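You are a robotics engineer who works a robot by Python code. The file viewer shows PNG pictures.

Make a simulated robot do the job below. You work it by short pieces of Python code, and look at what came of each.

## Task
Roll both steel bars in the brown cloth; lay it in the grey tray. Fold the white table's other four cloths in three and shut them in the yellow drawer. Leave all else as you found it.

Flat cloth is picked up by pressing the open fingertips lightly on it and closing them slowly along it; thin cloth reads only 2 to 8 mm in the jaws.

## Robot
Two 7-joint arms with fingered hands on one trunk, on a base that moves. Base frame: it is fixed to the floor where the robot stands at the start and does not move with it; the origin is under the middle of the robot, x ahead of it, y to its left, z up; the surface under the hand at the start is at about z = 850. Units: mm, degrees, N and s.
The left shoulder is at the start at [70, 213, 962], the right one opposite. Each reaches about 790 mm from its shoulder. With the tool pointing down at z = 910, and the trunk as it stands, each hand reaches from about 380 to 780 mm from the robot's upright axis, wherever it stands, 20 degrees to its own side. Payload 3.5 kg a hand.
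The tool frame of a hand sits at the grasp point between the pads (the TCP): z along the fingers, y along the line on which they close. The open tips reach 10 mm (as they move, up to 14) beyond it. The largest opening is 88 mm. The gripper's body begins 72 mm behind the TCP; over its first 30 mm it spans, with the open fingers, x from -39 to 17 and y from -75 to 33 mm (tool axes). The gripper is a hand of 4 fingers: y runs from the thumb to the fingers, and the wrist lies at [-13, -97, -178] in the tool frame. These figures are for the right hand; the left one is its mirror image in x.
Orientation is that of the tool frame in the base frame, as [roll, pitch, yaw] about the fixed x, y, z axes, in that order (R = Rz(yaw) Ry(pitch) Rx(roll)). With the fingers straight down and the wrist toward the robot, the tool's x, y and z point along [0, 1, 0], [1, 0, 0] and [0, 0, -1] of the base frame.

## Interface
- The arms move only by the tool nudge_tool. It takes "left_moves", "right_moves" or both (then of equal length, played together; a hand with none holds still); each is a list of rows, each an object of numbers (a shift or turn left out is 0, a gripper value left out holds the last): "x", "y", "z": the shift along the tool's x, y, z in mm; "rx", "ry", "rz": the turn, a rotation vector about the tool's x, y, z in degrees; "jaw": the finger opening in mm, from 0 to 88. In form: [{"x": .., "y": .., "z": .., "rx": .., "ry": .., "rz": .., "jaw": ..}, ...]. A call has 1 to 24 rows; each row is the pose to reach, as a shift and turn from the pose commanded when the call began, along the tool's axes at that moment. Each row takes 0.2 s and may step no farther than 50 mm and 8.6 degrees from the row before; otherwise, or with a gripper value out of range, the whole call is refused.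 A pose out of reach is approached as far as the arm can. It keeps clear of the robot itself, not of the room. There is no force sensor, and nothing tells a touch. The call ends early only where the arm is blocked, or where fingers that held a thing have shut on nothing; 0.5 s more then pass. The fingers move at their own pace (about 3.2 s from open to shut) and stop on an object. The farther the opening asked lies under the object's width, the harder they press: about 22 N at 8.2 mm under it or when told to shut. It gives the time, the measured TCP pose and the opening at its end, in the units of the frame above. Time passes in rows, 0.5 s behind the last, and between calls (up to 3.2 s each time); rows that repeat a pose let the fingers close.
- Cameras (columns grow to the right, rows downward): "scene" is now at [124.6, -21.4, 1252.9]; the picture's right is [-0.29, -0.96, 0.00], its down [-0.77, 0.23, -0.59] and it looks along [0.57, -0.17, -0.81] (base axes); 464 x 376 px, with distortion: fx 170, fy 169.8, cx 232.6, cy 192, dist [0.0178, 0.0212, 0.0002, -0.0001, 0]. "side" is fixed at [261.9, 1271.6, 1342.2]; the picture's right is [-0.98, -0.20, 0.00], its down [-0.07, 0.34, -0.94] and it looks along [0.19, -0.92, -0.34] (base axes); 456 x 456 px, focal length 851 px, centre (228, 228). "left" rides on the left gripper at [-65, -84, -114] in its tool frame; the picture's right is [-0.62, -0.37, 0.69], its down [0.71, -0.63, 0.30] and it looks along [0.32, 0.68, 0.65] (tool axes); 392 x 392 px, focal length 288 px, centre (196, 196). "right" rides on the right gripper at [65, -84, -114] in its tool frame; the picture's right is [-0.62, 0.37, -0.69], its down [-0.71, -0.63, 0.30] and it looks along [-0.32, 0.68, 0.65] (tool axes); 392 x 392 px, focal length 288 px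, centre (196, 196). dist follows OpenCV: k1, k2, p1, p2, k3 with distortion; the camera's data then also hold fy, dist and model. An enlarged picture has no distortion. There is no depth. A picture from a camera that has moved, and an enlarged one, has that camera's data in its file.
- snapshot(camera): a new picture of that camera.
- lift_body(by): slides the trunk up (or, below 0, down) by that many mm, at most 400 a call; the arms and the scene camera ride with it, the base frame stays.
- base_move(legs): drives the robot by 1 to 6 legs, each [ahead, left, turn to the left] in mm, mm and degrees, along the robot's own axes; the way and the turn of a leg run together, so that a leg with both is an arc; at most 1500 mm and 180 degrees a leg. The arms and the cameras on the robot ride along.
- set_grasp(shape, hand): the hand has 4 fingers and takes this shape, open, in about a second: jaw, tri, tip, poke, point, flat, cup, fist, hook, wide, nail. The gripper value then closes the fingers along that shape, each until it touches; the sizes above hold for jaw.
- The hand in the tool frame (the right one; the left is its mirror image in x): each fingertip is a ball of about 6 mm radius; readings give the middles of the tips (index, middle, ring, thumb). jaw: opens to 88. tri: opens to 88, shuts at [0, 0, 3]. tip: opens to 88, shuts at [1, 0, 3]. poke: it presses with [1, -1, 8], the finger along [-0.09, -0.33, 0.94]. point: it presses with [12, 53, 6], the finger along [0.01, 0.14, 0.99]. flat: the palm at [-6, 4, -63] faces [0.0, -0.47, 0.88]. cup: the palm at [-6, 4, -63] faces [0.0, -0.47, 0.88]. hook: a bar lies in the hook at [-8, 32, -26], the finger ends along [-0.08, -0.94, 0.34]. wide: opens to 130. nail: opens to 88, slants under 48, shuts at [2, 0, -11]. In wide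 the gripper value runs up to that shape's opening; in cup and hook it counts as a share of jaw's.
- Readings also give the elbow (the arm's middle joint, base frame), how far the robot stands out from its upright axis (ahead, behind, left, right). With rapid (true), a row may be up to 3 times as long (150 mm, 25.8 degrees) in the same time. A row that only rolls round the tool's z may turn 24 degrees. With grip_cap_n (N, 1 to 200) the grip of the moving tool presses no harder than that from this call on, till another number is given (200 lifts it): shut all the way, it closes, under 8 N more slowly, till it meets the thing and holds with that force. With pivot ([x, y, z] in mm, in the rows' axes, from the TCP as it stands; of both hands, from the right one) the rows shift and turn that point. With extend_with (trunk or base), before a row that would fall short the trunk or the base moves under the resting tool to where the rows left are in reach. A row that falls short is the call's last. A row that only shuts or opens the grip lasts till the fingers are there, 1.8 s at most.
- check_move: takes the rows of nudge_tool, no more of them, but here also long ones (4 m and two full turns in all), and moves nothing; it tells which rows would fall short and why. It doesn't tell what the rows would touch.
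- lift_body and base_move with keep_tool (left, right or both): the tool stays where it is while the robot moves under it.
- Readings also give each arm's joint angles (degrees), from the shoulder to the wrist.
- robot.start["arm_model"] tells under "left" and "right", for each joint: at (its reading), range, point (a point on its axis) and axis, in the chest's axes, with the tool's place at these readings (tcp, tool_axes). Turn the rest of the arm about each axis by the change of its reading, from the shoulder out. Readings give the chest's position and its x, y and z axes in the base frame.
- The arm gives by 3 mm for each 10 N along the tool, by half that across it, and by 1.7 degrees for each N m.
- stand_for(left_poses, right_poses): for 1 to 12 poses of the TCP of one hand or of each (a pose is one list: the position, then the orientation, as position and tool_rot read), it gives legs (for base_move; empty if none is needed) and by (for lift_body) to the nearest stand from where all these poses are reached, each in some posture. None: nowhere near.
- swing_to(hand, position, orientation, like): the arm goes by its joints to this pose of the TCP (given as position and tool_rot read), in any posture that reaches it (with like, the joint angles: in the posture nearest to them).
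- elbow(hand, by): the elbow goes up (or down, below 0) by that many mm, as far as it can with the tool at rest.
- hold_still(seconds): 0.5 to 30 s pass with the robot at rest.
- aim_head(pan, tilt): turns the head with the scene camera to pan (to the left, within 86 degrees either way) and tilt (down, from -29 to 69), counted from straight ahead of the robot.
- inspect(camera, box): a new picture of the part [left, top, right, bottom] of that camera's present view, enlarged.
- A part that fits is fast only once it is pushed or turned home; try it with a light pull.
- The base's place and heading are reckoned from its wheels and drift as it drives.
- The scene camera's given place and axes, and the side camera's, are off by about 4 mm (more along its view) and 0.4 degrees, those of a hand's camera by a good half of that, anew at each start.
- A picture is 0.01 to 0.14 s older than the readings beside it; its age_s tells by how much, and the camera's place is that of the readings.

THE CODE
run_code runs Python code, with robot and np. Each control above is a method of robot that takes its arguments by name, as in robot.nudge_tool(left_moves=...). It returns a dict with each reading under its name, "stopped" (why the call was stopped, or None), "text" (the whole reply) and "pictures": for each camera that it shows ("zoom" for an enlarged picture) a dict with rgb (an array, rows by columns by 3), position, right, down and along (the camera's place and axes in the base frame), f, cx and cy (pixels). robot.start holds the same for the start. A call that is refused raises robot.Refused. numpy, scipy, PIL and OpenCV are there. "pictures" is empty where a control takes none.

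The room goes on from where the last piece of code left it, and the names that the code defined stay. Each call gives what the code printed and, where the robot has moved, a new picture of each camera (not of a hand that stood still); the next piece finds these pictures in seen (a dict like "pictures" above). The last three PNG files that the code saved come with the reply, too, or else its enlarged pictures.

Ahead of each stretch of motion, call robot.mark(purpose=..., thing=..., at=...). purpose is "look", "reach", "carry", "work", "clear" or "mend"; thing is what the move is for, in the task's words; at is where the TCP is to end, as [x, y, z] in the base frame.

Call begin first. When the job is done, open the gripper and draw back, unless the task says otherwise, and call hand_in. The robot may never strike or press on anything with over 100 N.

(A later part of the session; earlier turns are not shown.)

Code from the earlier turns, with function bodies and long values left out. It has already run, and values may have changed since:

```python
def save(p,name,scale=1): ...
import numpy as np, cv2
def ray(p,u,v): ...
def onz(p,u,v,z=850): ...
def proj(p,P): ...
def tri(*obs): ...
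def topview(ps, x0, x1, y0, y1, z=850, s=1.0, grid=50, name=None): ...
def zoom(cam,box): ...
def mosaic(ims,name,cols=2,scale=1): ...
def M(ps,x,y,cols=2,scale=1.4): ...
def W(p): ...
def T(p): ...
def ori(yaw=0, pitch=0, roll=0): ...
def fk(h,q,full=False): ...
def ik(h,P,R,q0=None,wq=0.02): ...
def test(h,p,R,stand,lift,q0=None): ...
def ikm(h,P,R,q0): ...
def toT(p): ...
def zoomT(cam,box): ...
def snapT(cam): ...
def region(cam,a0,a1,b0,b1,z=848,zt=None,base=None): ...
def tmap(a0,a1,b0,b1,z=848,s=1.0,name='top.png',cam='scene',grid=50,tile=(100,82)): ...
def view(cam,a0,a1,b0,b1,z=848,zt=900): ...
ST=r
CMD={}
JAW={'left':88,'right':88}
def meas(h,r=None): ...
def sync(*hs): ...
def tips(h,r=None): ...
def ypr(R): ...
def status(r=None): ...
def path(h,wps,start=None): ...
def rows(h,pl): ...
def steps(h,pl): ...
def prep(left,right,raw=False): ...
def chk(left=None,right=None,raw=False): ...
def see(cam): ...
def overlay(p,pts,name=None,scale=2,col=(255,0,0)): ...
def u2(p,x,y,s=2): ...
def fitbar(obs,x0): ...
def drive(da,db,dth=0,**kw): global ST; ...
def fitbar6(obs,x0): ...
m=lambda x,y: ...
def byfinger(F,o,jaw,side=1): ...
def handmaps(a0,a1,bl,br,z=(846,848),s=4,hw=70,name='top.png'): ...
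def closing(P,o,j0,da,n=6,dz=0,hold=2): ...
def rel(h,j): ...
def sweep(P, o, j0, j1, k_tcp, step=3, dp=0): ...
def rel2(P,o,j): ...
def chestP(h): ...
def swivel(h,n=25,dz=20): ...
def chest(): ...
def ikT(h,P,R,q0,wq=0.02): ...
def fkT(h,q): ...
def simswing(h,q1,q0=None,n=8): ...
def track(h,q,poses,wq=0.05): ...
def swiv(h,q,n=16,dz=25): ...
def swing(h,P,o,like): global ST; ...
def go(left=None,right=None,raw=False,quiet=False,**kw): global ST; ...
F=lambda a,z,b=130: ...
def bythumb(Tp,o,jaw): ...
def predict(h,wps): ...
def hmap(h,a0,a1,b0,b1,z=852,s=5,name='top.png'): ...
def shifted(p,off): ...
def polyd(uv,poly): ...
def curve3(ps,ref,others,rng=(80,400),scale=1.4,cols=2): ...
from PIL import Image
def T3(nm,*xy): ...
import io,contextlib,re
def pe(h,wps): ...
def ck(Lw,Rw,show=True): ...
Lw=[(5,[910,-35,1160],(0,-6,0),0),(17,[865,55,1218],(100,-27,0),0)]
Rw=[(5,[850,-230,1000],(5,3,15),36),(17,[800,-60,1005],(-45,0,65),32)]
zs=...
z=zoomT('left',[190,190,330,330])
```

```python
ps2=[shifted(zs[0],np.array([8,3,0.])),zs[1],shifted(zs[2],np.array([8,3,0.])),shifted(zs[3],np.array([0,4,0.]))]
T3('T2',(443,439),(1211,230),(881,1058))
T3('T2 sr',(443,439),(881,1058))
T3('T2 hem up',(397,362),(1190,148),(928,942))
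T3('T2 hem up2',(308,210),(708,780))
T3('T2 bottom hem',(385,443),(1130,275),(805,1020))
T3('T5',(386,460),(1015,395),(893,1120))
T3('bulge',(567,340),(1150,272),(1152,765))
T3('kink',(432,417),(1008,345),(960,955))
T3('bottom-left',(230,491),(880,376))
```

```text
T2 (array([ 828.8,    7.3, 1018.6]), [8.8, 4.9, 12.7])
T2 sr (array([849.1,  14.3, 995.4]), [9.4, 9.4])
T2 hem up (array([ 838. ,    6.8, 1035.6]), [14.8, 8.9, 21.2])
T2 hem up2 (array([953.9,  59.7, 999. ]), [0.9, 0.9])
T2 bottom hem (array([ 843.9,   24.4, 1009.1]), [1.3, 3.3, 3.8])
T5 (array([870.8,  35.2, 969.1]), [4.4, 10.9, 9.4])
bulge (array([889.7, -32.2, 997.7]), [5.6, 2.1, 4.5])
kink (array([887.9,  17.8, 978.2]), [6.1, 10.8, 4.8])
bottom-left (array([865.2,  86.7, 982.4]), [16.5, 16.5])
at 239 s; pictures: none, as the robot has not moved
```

```python
oR=(-44,0,66)
Rw=[(4,[815,-9,1045],oR,28)]
print(pe('right',Rw)[1]); print(ST['right_elbow'],np.round(T(np.array(ST['right_elbow']))))
print(pe('right',Rw+[(3,[843,20,1028],oR,28),(16,[865,-150,1150],(0,0,15),0)])[1])
robot.mark(purpose="reach",thing="teal cloth",at=W([843,20,1028]).tolist())
if ck(None,Rw):
    go(None,Rw)
    zs=[zoomT('scene',[185,140,240,190]),zoomT('side',[100,55,190,130]),zoomT('left',[190,190,330,330]),zoomT('right',[90,150,250,310])]
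    mosaic([p['rgb'] for p in zs],'m.png',2,1.4)
```

```text
right end q [ 64.  12. 101. 111.  56.  94.  28.] maxerr 0.0 max q6 94
[453.9, -579.9, 1111.0] [ 635. -373. 1111.]
right end q [103.  29. 104.  94.  82.  16. -21.] maxerr 0.0 max q6 95
    ['every row is in reach']
t 240.0 stopped: None | base [298.2 -87. ] -21.5 chest z 1231.9
  left [ 864.6   57.  1217.9] ypr [100.  -26.9   0.1] meas-cmd [-0.4  2.  -0.1] w 4.2 q [137, -13, 10, 52, 68, -83, 49]
     tips [[-4.2, 10.5, 2.9], [9.3, 3.7, 1.1], [23.3, 3.2, -0.2], [0.9, 0.6, 0.2]] tipz [1210.6 1215.3 1216.7 1217.5]
  right [ 815.    -7.6 1045.1] ypr [-44.2   0.2  65.6] meas-cmd [0.  1.4 0.1] w 29.4 q [63, 12, 102, 111, 55, 95, 25]
     tips [[4.8, 20.5, 3.5], [-8.9, 19.8, 2.5], [-22.7, 20.9, -0.5], [-0.1, -21.7, 2.0]] tipz [1048.1 1036.  1024.7 1044.1]
at 240 s; pictures: scene, right, side, m.png
```

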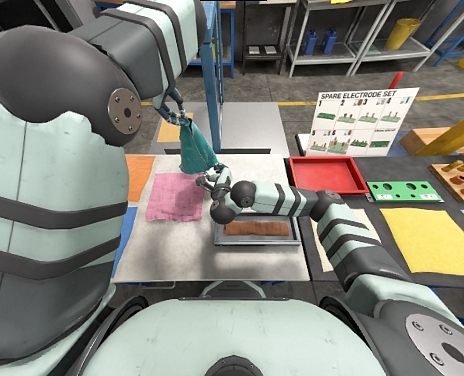

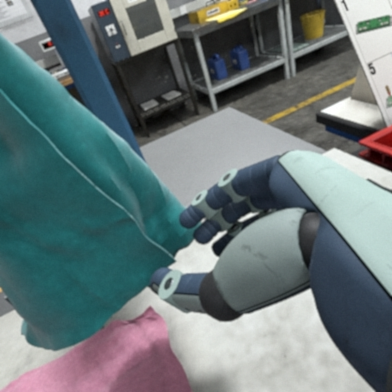

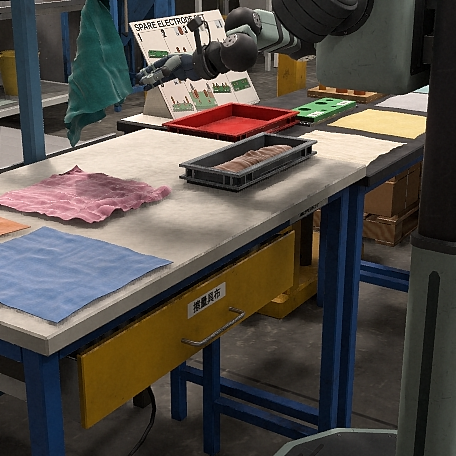

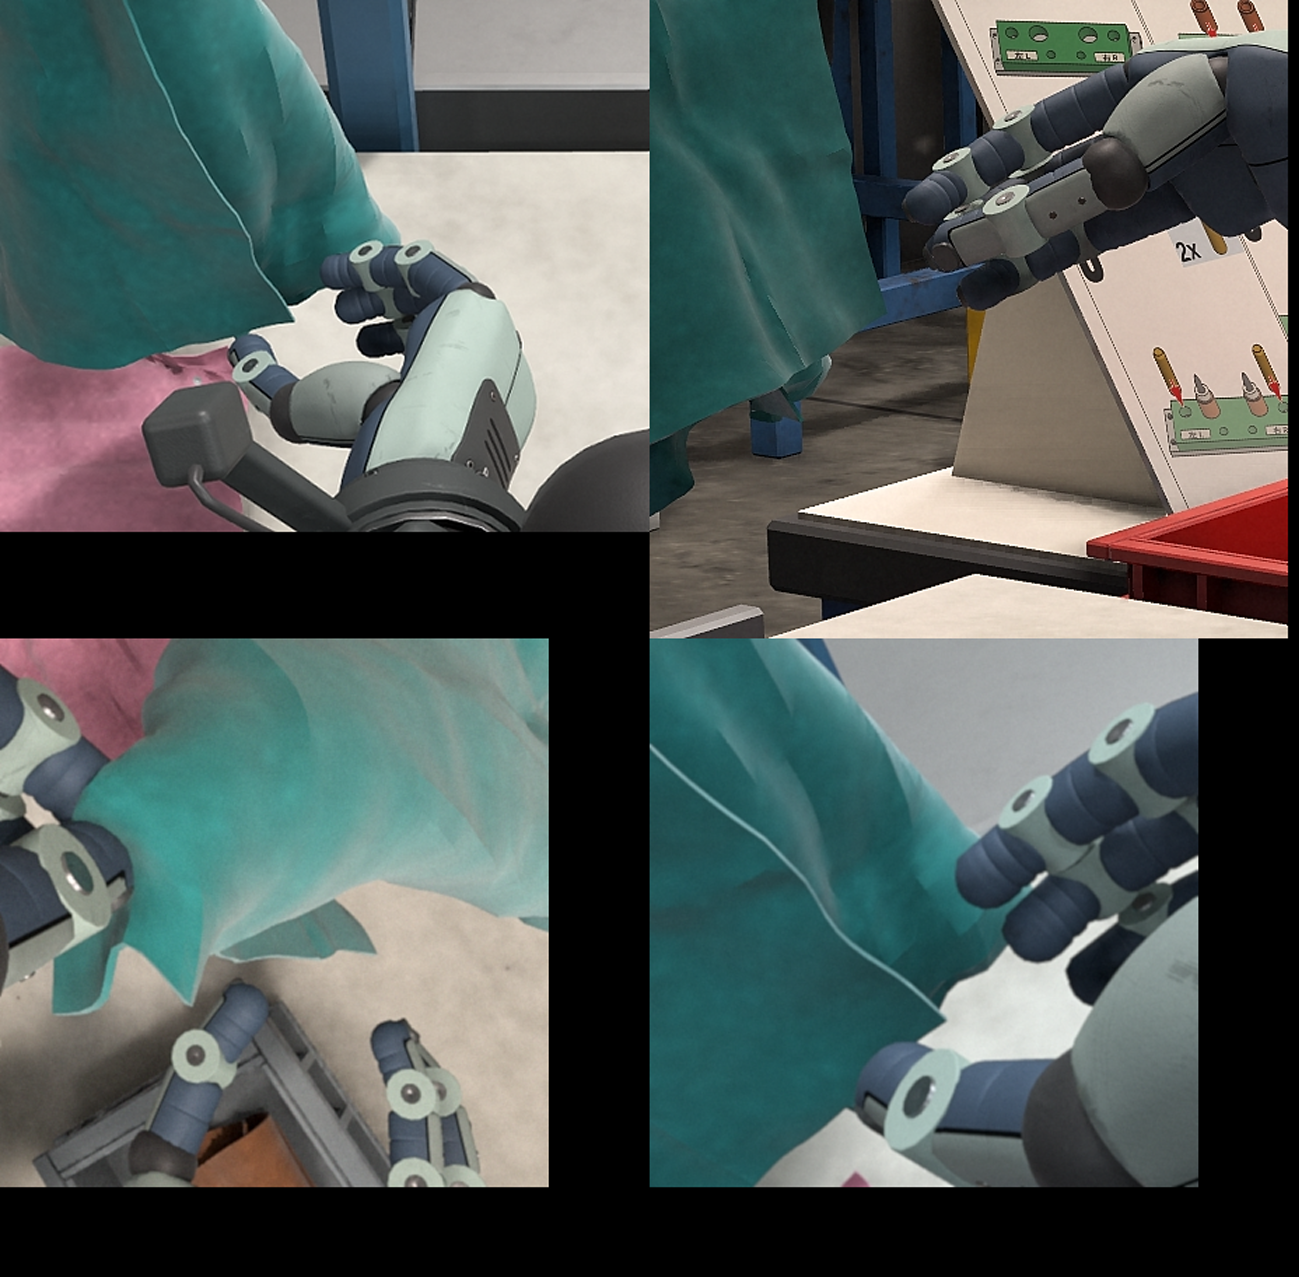

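```python
ps2=[shifted(zs[0],np.array([8,3,0.])),zs[1],zs[2],zs[3]]
def T4(*xy): return tri(*[M(ps2,x,y) for x,y in xy])
t2=T4((293,321),(886,317),(376,952)); ix=T4((335,268),(922,200),(390,1040)); th=T4((243,345),(945,250),(248,1003))
h1=T4((251,248),(858,235)); bh=T4((240,333),(808,362),(335,900))
print(t2,ix,th,h1,bh,sep='\n'); print(tips('right'))
Pm,Rm=CMD['right']
tt=np.array(ST['right_fingertips']); off=((Pm+Rm@tt[0]-ix[0])+(Pm+Rm@tt[3]-th[0]))/2; print(off)
for nm,q in (('t2',t2),('hem',h1),('bh',bh)): print(nm,np.round(Rm.T@(q[0]+off-Pm),1))
```

```text
(array([ 835.8,    5.3, 1022.8]), [1.7, 0.7, 1.8])
(array([ 834.5,  -11.7, 1052.4]), [2.1, 0.2, 2.0])
(array([ 805. ,   15.3, 1047.1]), [1.6, 1.5, 1.3])
(array([ 841.5,   13.4, 1048.8]), [4.8, 4.8])
(array([ 837.4,   26.3, 1015. ]), [2.7, 6.4, 5.5])
[[ 833.33980814  -18.12984307 1048.09937302]
 [ 828.28835074  -22.38181037 1036.03357208]
 [ 823.22658149  -29.22219922 1024.70936913]
 [ 800.73530823    8.85325878 1044.10452637]]
[-2.7724723  -7.8884762  -3.72169394]
t2 [-16.7   8.5  26.2]
hem [11.   7.  24.6]
bh [-17.2  -4.9  44.2]
at 240 s; pictures: none, as the robot has not moved
```

```python
G=Pm+Rm@np.array([1,0,43.]); G1=Pm+Rm@np.array([1,2,28.])
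go(None,[(2,G1,oR,28),(2,G,oR,26),(5,G,oR,(0,)),(2,None,None,0)],grip_cap_n=16)
zs=[zoomT('scene',[185,140,240,190]),zoomT('side',[85,55,175,130]),zoomT('left',[190,190,330,330]),zoomT('right',[90,150,250,310])]
mosaic([p['rgb'] for p in zs],'m.png',2,1.4)
```

```text
t 244.8 stopped: None | base [298.2 -87. ] -21.5 chest z 1231.9
  left [ 864.3   57.  1218. ] ypr [100.  -26.9   0.1] meas-cmd [-0.7  2.   0. ] w 4.2 q [137, -13, 10, 52, 68, -83, 49]
     tips [[-4.2, 10.5, 2.9], [9.3, 3.7, 1.1], [23.3, 3.2, -0.2], [0.9, 0.6, 0.2]] tipz [1210.7 1215.4 1216.8 1217.6]
  right [ 841.9   20.7 1029.2] ypr [-44.1   0.2  65.8] meas-cmd [-0.7  1.1  0.8] w 3.6 q [73, 6, 90, 100, 51, 87, 33]
     tips [[7.1, 7.0, 2.4], [-8.8, 6.7, 1.9], [-23.0, 2.7, 0.4], [1.3, -1.4, -0.2]] tipz [1034.7 1020.4 1008.1 1030.5]
at 245 s; pictures: scene, right, side, m.png
```

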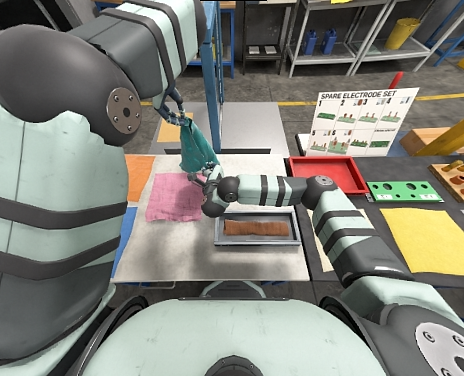

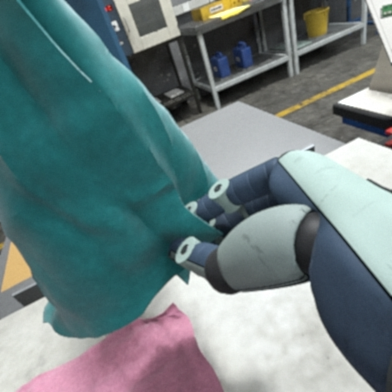

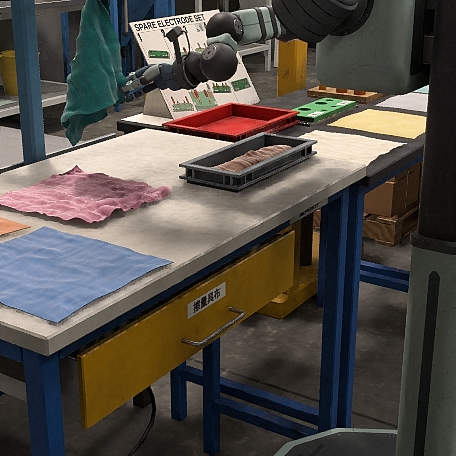

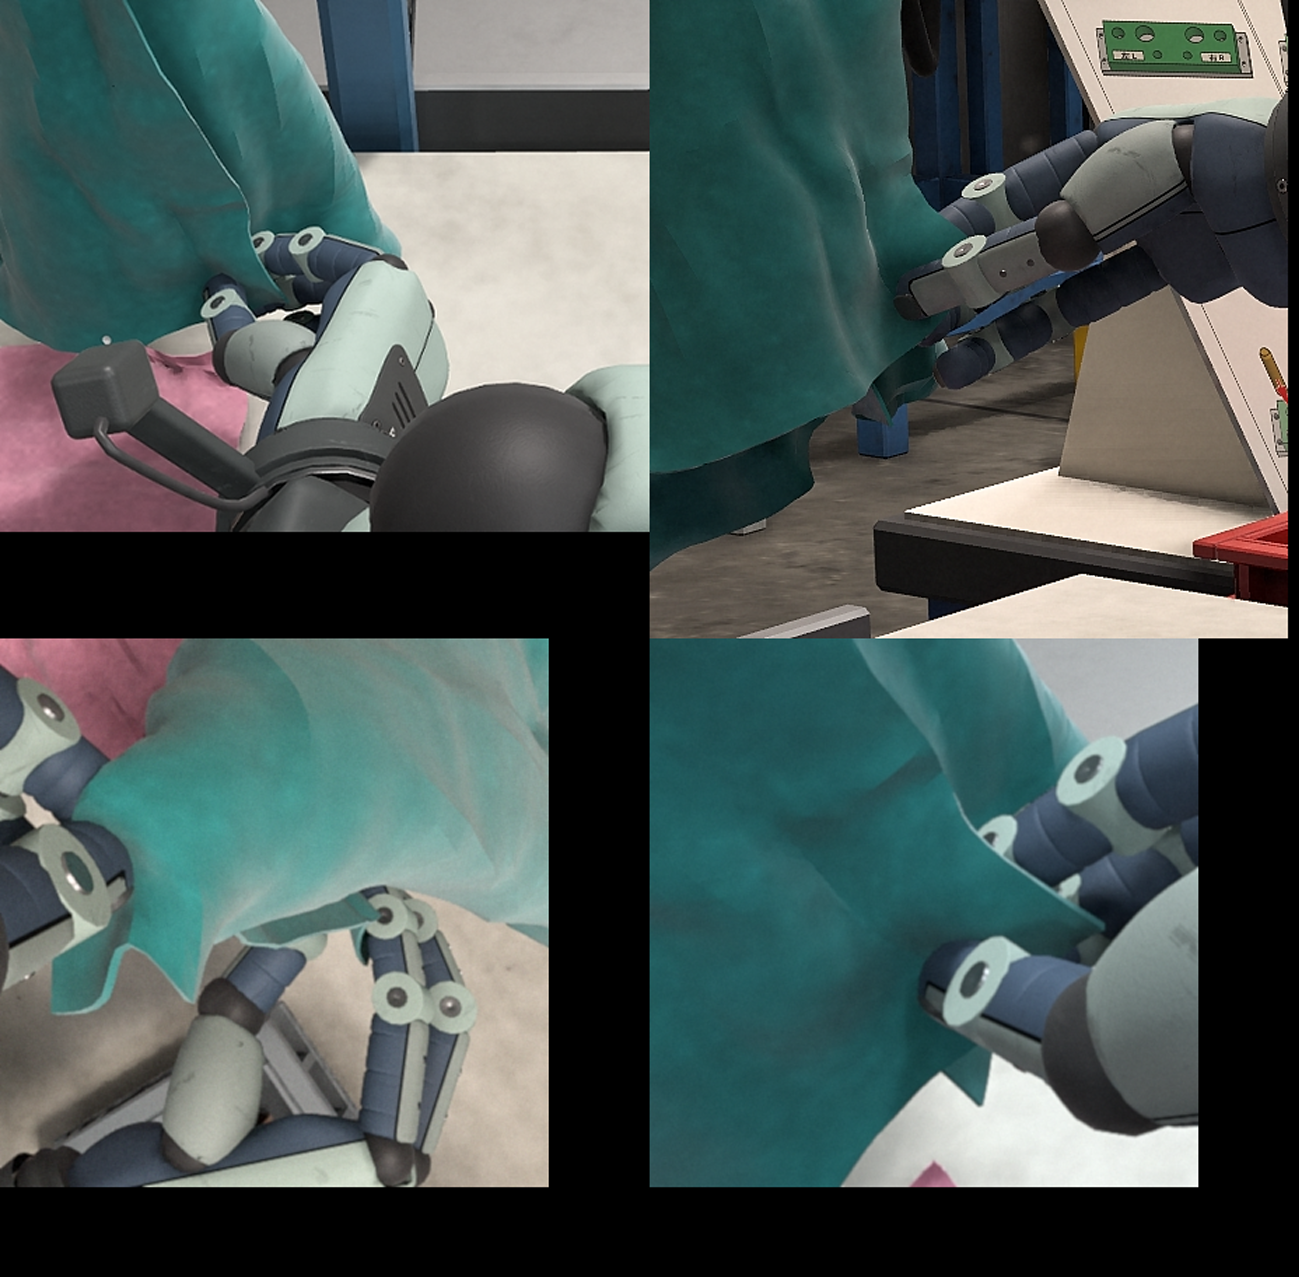

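```python
Lw=[(8,[880,35,1212],(65,-25,0),0),(9,[915,-35,1175],(10,-8,0),0)]
Rw=[(8,[862,-95,1088],(-20,0,42),0),(9,[915,-213,1170],(5,3,10),0)]
print(pe('left',Lw)[1],pe('right',Rw)[1])
if ck(Lw,Rw):
    robot.mark(purpose="work",thing="teal cloth",at=W([915,-213,1170]).tolist())
    go(Lw,Rw)
    ps=[view('scene',880,950,-260,10,900,1200),view('side',870,960,-240,0,880,1150),snapT('left'),snapT('right')]
    mosaic([p['rgb'] for p in ps],'m.png',2,1.4)
```

```text
left end q [140. -11.  24.  68.  31. -41.   7.] maxerr 0.0 max q6 -41 right end q [106.  32. 102.  81.  77.  12. -45.] maxerr 0.0 max q6 82
    ['every row is in reach']
t 251.2 stopped: None | base [298.2 -87. ] -21.5 chest z 1232.7
  left [ 914.5  -33.9 1174.9] ypr [10.  -8.1 -0.2] meas-cmd [-0.5  1.1 -0.1] w 4.2 q [141, -10, 25, 70, 32, -40, 7]
     tips [[-4.2, 10.5, 2.9], [9.3, 3.7, 1.1], [23.3, 3.2, -0.2], [0.9, 0.6, 0.2]] tipz [1170.6 1173.3 1174.6 1174.6]
  right [ 914.8 -211.8 1170. ] ypr [ 4.7  3.  10.2] meas-cmd [-0.2  1.2  0. ] w 1.9 q [111, 33, 92, 83, 72, 7, -40]
     tips [[3.6, 7.4, 3.8], [-9.8, 7.3, 1.9], [-23.7, 2.2, 0.2], [-1.4, 0.8, 0.7]] tipz [1167.3 1166.8 1165.7 1169.1]
at 252 s; pictures: scene, right, left, side, m.png
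```

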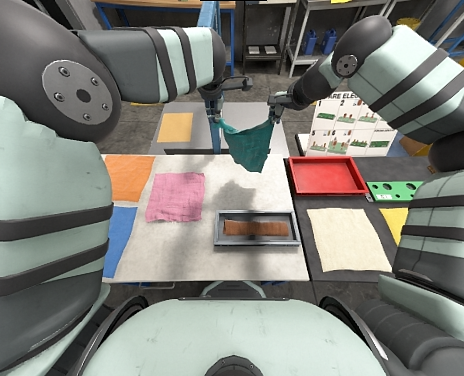

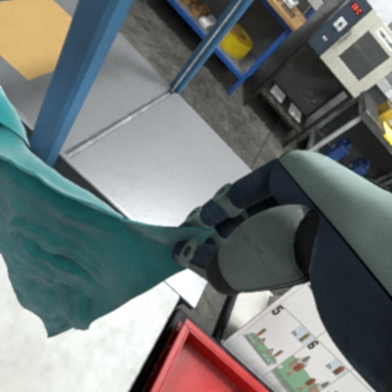

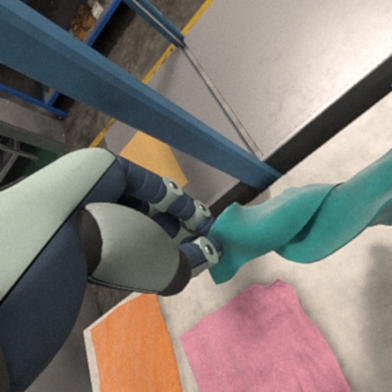

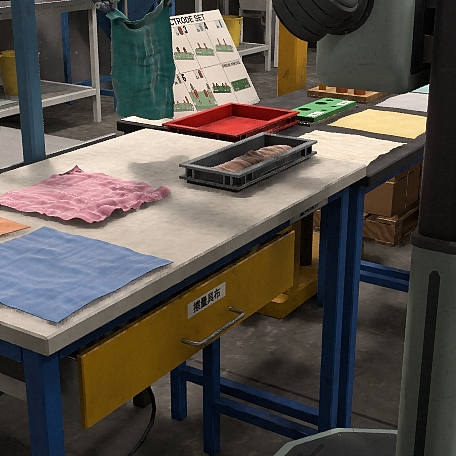

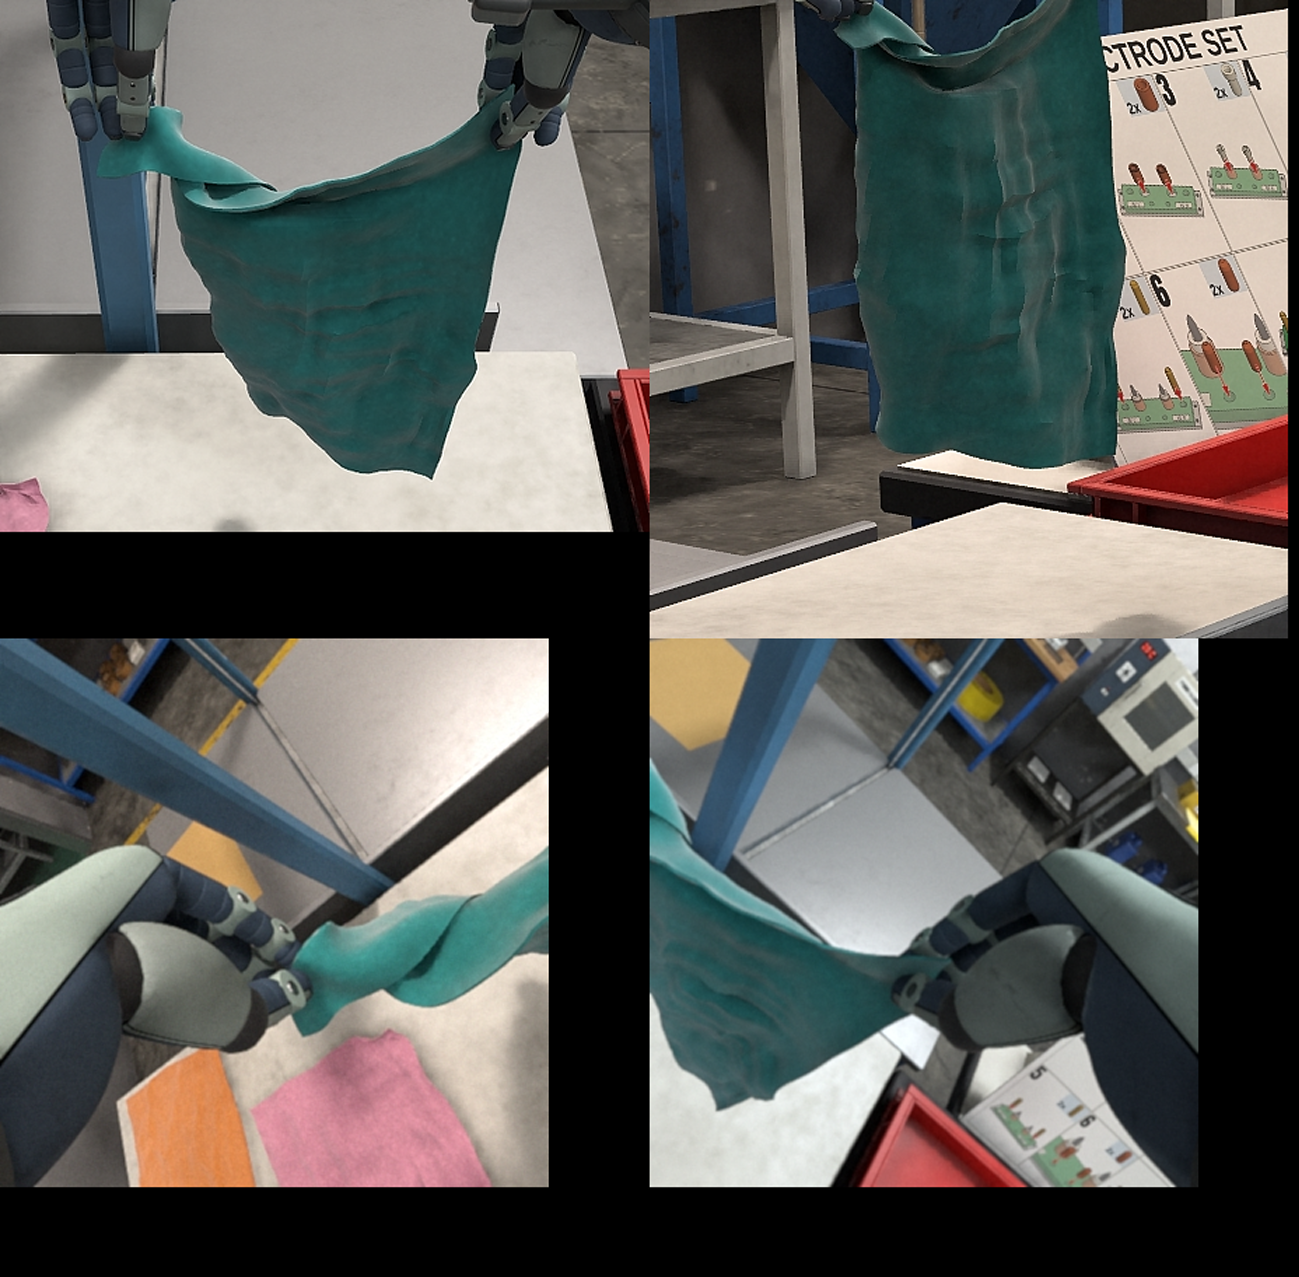

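```python
ps2=[shifted(ps[0],np.array([8,3,0.])),ps[1],shifted(ps[2],np.array([0,-7,0.])),shifted(ps[3],np.array([0,7,0.]))]
zs=[zoomT('scene',[225,140,275,180]),zoomT('side',[105,70,185,130]),zoomT('scene',[208,105,258,145]),zoomT('side',[95,0,185,60])]
mosaic([p['rgb'] for p in zs],'m.png',2,1.4)
print(T4((432,479),(1115,455),(718,1110)))
print(T4((247,398),(880,447)))
print(T4((365,473),(1060,467)))
print(T4((213,335),(857,275)))
```

```text
(array([ 900.4, -206.9,  926.4]), [1.3, 0.7, 0.9])
(array([958. , -87.8, 943.6]), [2.5, 2.5])
(array([ 905.4, -165.1,  927. ]), [0.7, 0.7])
(array([ 938.5,  -63.8, 1031.1]), [11.2, 11.2])
at 252 s; pictures: m.png
```

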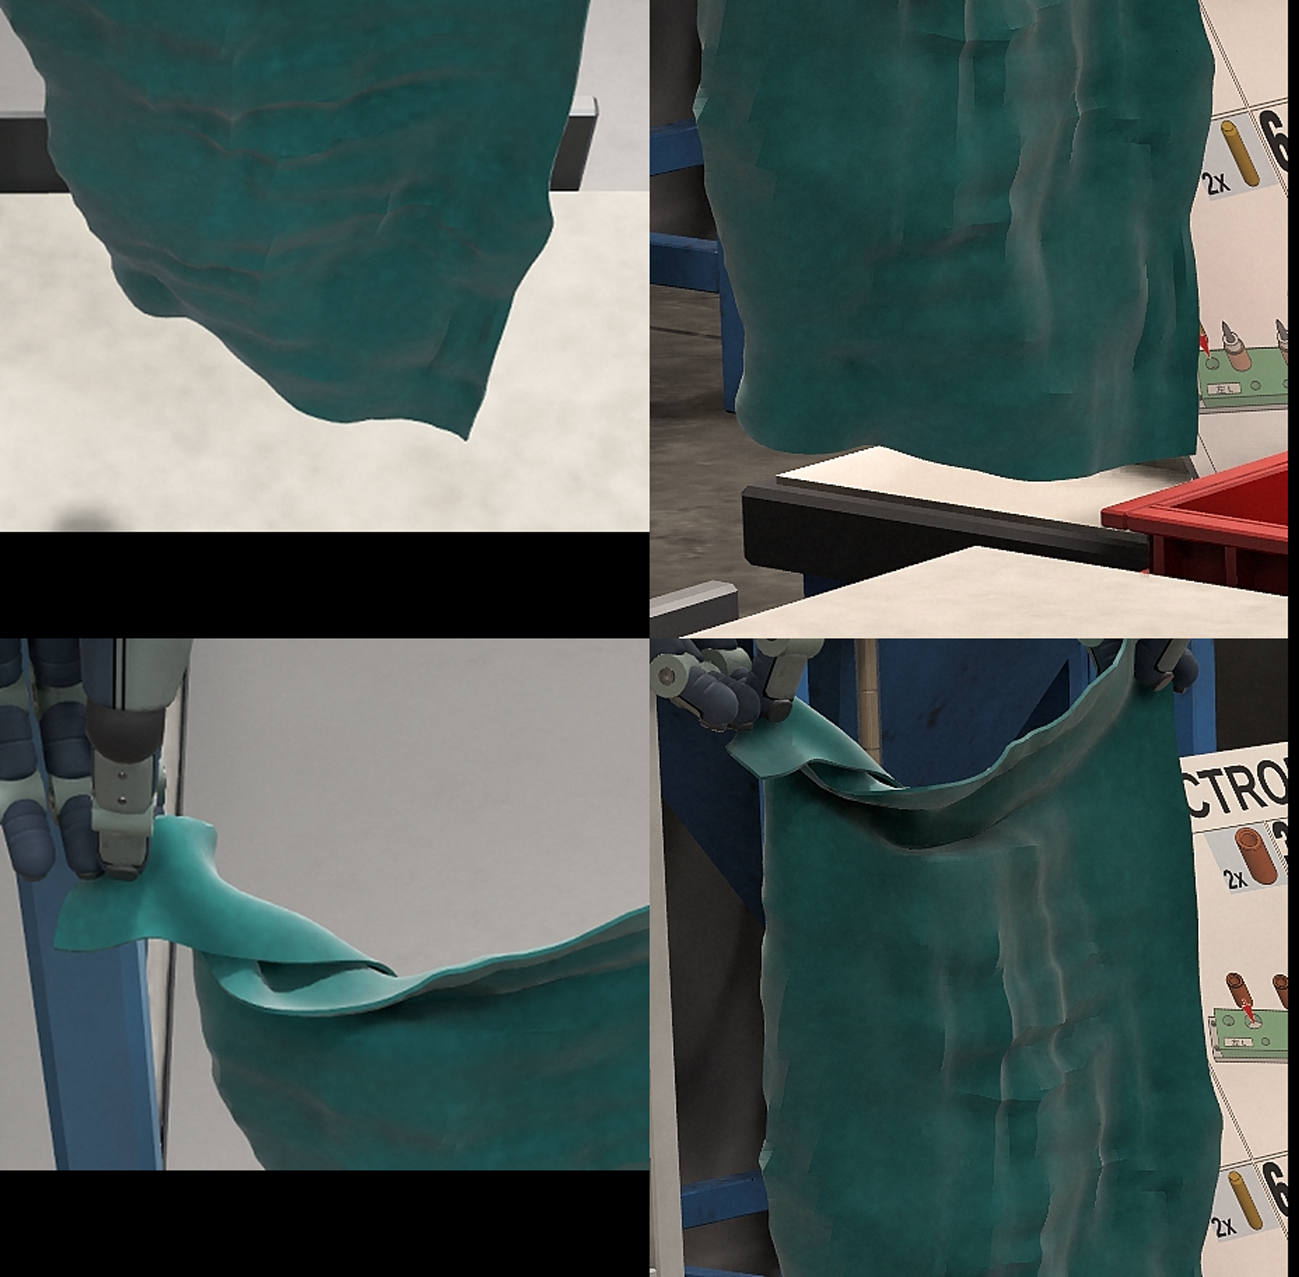

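```python
Lw=[(5,[985,15,1100],(10,0,0),0),(2,[980,8,1068],(10,0,0),0),(6,[945,-90,1040],(8,0,0),0)]
Rw=[(5,[985,-172,1098],(5,8,8),0),(2,[980,-179,1070],(5,8,8),0),(6,[945,-278,1048],(5,8,8),0)]
print(pe('left',Lw)[1],pe('right',Rw)[1])
if ck(Lw,Rw):
    robot.mark(purpose="carry",thing="teal cloth",at=W([800,-285,860]).tolist())
    go(Lw,Rw)
    ps=[view('scene',900,1060,-310,20,850,1050),view('side',900,1040,-280,0,850,1050),snapT('left'),snapT('right')]
    mosaic([p['rgb'] for p in ps],'m.png',2,1.4)
```

```text
left end q [122. -19.  24.  65.  32. -19.  13.] maxerr 0.0 max q6 -18 right end q [ 98.  44.  83.  87.  49.  16. -54.] maxerr 0.0 max q6 17
    ['every row is in reach']
t 255.3 stopped: None | base [298.2 -87. ] -21.5 chest z 1232.9
  left [ 943.9  -89.3 1040.5] ypr [ 8.1 -0.   0.2] meas-cmd [-1.1  0.7  0.5] w 4.2 q [122, -18, 28, 66, 36, -17, 10]
     tips [[-4.2, 10.5, 2.9], [9.3, 3.7, 1.1], [23.3, 3.2, -0.2], [0.9, 0.6, 0.2]] tipz [1037.6 1039.4 1040.8 1040.3]
  right [ 944.4 -277.6 1049.5] ypr [5.  8.  8.2] meas-cmd [-0.6  0.4  1.5] w 1.9 q [98, 44, 84, 88, 49, 16, -53]
     tips [[3.6, 7.4, 3.8], [-9.8, 7.3, 1.9], [-23.7, 2.2, 0.2], [-1.4, 0.8, 0.7]] tipz [1047.3 1047.3 1046.3 1048.7]
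at 255 s; pictures: scene, right, left, side, m.png
```

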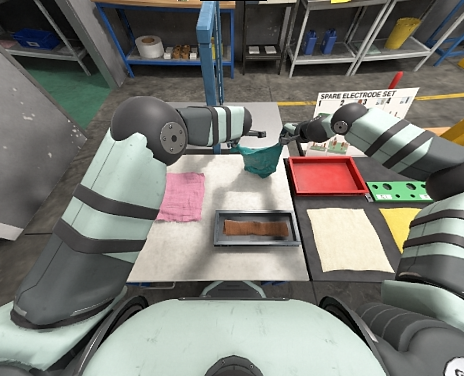

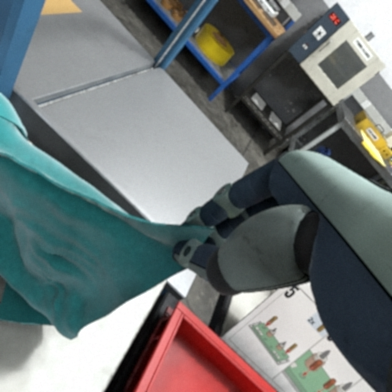

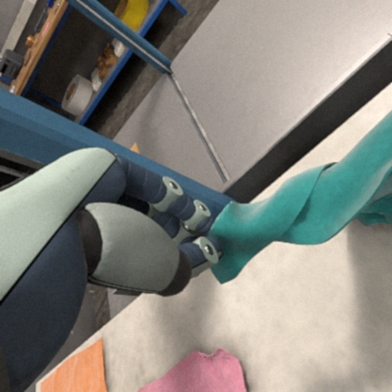

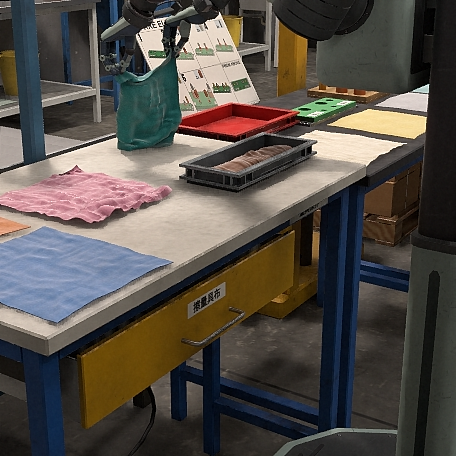

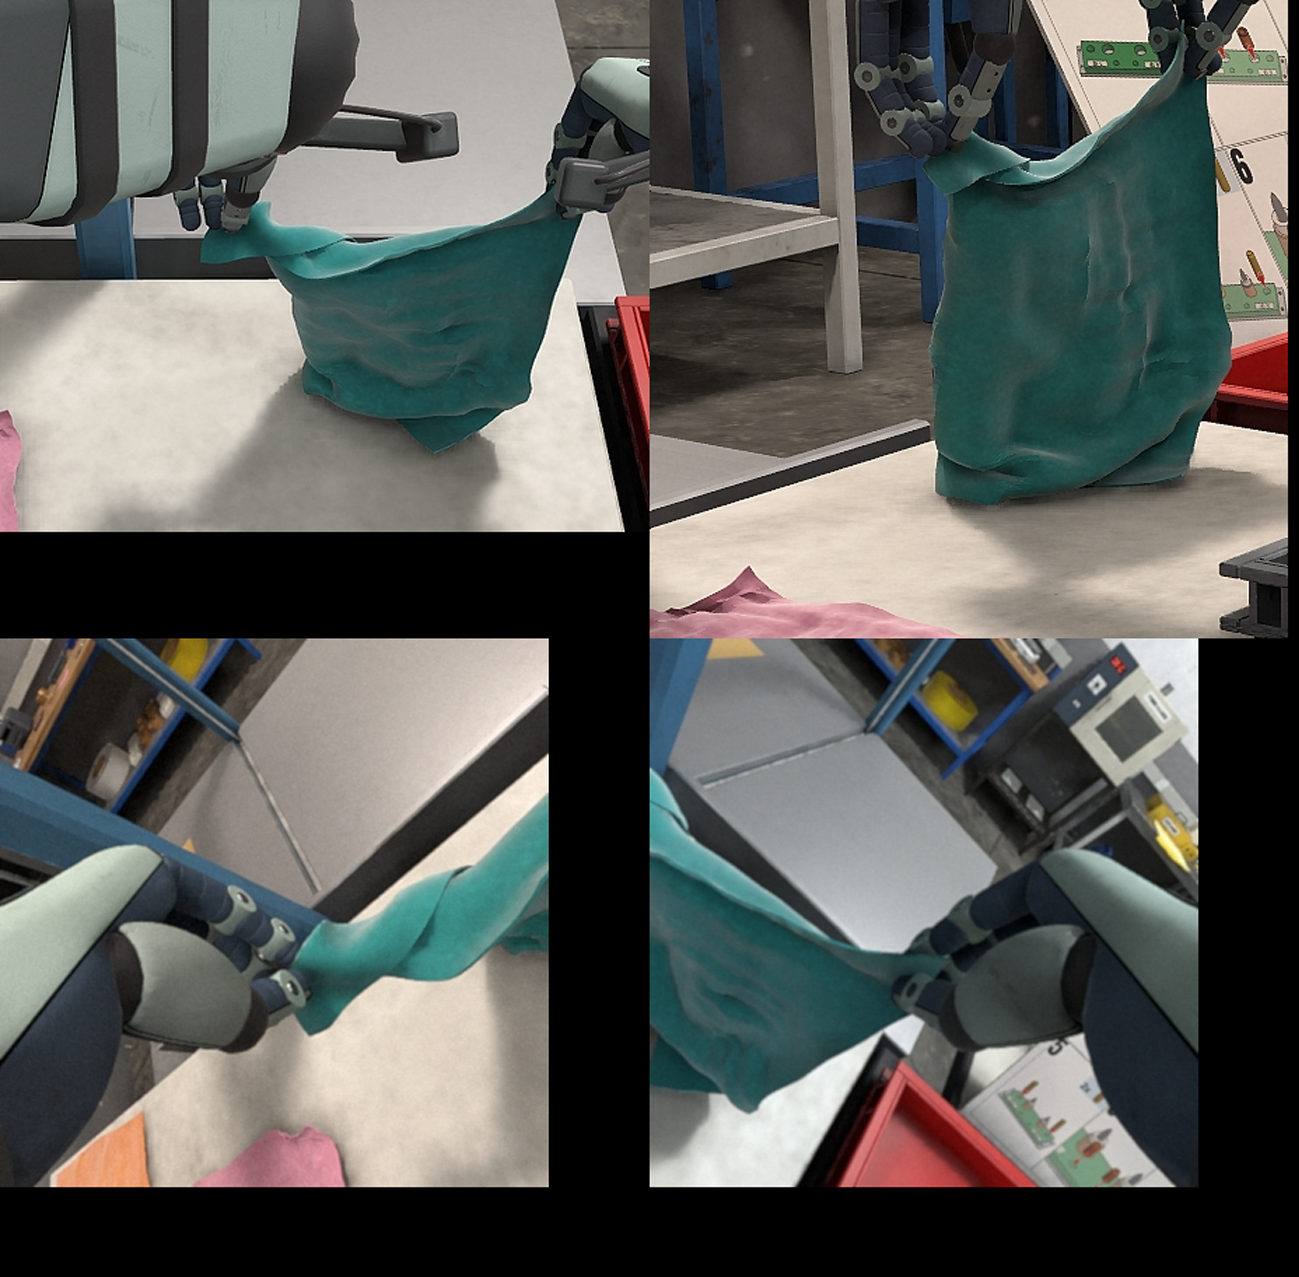

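```python
robot.mark(purpose="carry",thing="teal cloth",at=W([795,-278,875]).tolist())
Lw=[(2,[965,-90,1085],(6,4,0),0),(3,[1022,-88,1104],(4,10,0),0),(2,[985,-88,1078],(4,8,0),0),(9,[800,-86,890],(0,2,0),0)]
Rw=[(2,[965,-278,1092],(5,8,8),0),(3,[1025,-277,1108],(5,10,8),0),(2,[985,-277,1083],(5,10,8),0),(9,[795,-278,888],(5,8,2),0)]
print(pe('left',Lw)[1],pe('right',Rw)[1])
if ck(Lw,Rw):
    go(Lw,Rw)
    ps=[view('scene',780,1060,-310,-20,850,900),view('side',780,1040,-280,-40,850,920),snapT('left'),snapT('right')]
    mosaic([p['rgb'] for p in ps],'m.png',2,1.4)
```

```text
left end q [116. -20.  29. 101.  35.  21.  27.] maxerr 0.0 max q6 21 right end q [ 81.  56.  69. 118.  27.  48. -58.] maxerr 0.0 max q6 48
    ['every row is in reach']
t 259.8 stopped: None | base [298.2 -87. ] -21.5 chest z 1232.5
  left [799.3 -85.9 889.9] ypr [-0.1  1.8  0. ] meas-cmd [-0.7  0.1 -0.1] w 4.2 q [111, -12, 38, 100, 44, 25, 20]
     tips [[-4.2, 10.5, 2.9], [9.3, 3.7, 1.1], [23.3, 3.2, -0.2], [0.9, 0.6, 0.2]] tipz [887.3 888.9 890.2 889.7]
  right [ 795.4 -276.8  888.9] ypr [5.1 8.  1.9] meas-cmd [0.4 1.2 0.9] w 1.9 q [80, 56, 71, 118, 28, 48, -58]
     tips [[3.5, 7.8, 3.2], [-9.8, 7.3, 1.9], [-23.7, 2.2, 0.2], [-1.4, 0.8, 0.7]] tipz [886.9 887.7 888.2 888.3]
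at 260 s; pictures: scene, right, left, side, m.png
```

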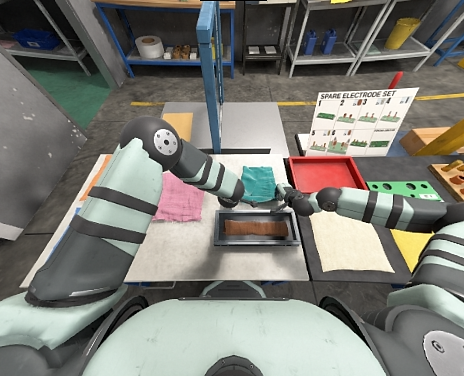

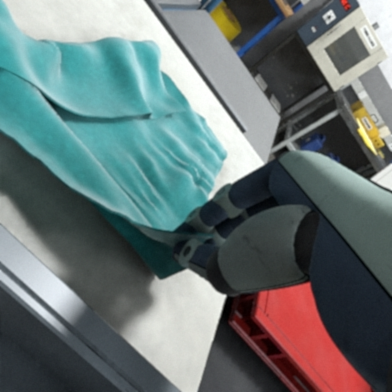

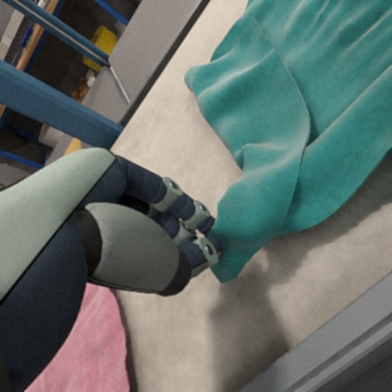

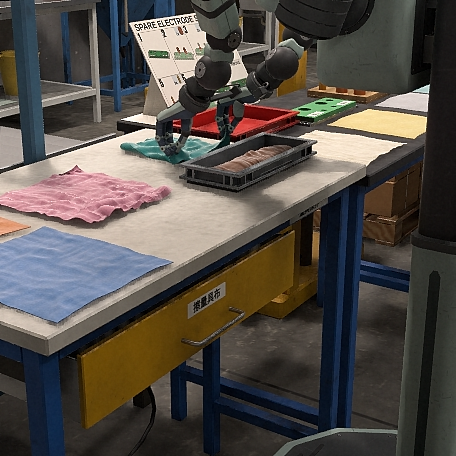

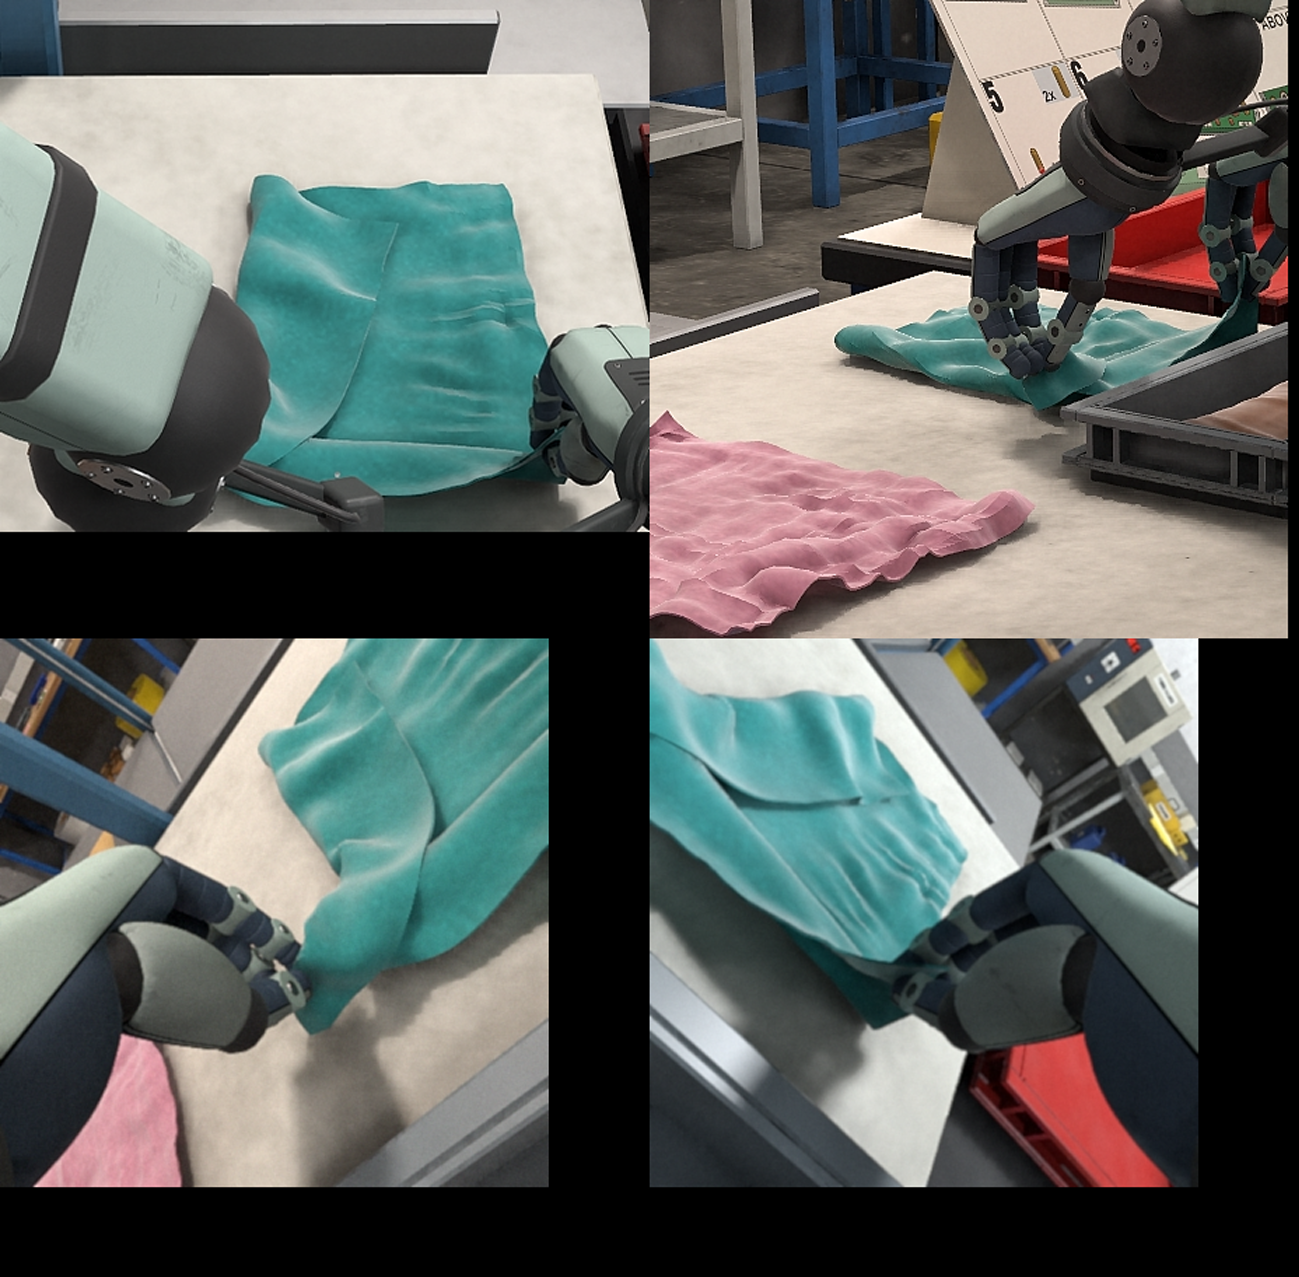

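```python
print(np.round(T(np.array(ST['right_elbow']))),np.round(T(np.array(ST['left_elbow']))))
robot.mark(purpose="reach",thing="teal cloth",at=W([930,-225,895]).tolist())
JAW['left']=4
Lw=[(2,[803,-88,868],(0,0,0),0),(4,[806,-86,869],(0,0,0),(26,)),(3,[815,-80,915],(0,0,0),45),(3,[860,-95,935],(0,0,0),60)]
Rw=[(2,[788,-281,874],(5,6,0),0),(10,None,None,0)]
print(pe('left',Lw)[1],pe('right',Rw)[1])
if ck(Lw,Rw):
    go(Lw,Rw)
    ps=[view('scene',780,1060,-310,-20,850,900),view('side',780,1040,-280,-40,850,920),snapT('left'),snapT('right')]
    mosaic([p['rgb'] for p in ps],'m.png',2,1.4)
    tmap(730,1090,-360,20,z=850,s=2.5,name='top.png')
```

```text
[ 557. -529. 1193.] [ 647.   49. 1314.]
left end q [114. -10.  38.  87.  40.  10.   8.] maxerr 0.0 max q6 24 right end q [ 80.  55.  70. 117.  30.  49. -57.] maxerr 0.0 max q6 49
    ['every row is in reach']
t 264.1 stopped: None | base [298.2 -87. ] -21.5 chest z 1232.5
  left [859.5 -94.4 935.5] ypr [0.  0.1 0.1] meas-cmd [-0.5  0.6  0.5] w 62.8 q [115, -10, 38, 88, 40, 11, 9]
     tips [[-4.2, 35.8, 3.8], [8.8, 35.9, 2.9], [22.8, 36.4, -0.3], [-0.2, -37.6, 3.4]] tipz [931.8 932.7 935.9 932. ]
  right [ 787.9 -280.1  874.7] ypr [ 5.3  6.  -0.1] meas-cmd [-0.1  0.9  0.7] w 1.9 q [80, 55, 70, 118, 30, 49, -57]
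     tips [[3.5, 7.8, 3.2], [-9.8, 7.3, 1.9], [-23.7, 2.2, 0.2], [-1.4, 0.8, 0.7]] tipz [872.3 873.6 874.8 874.1]
at 264 s; pictures: scene, right, left, side, m.png, top.png
```

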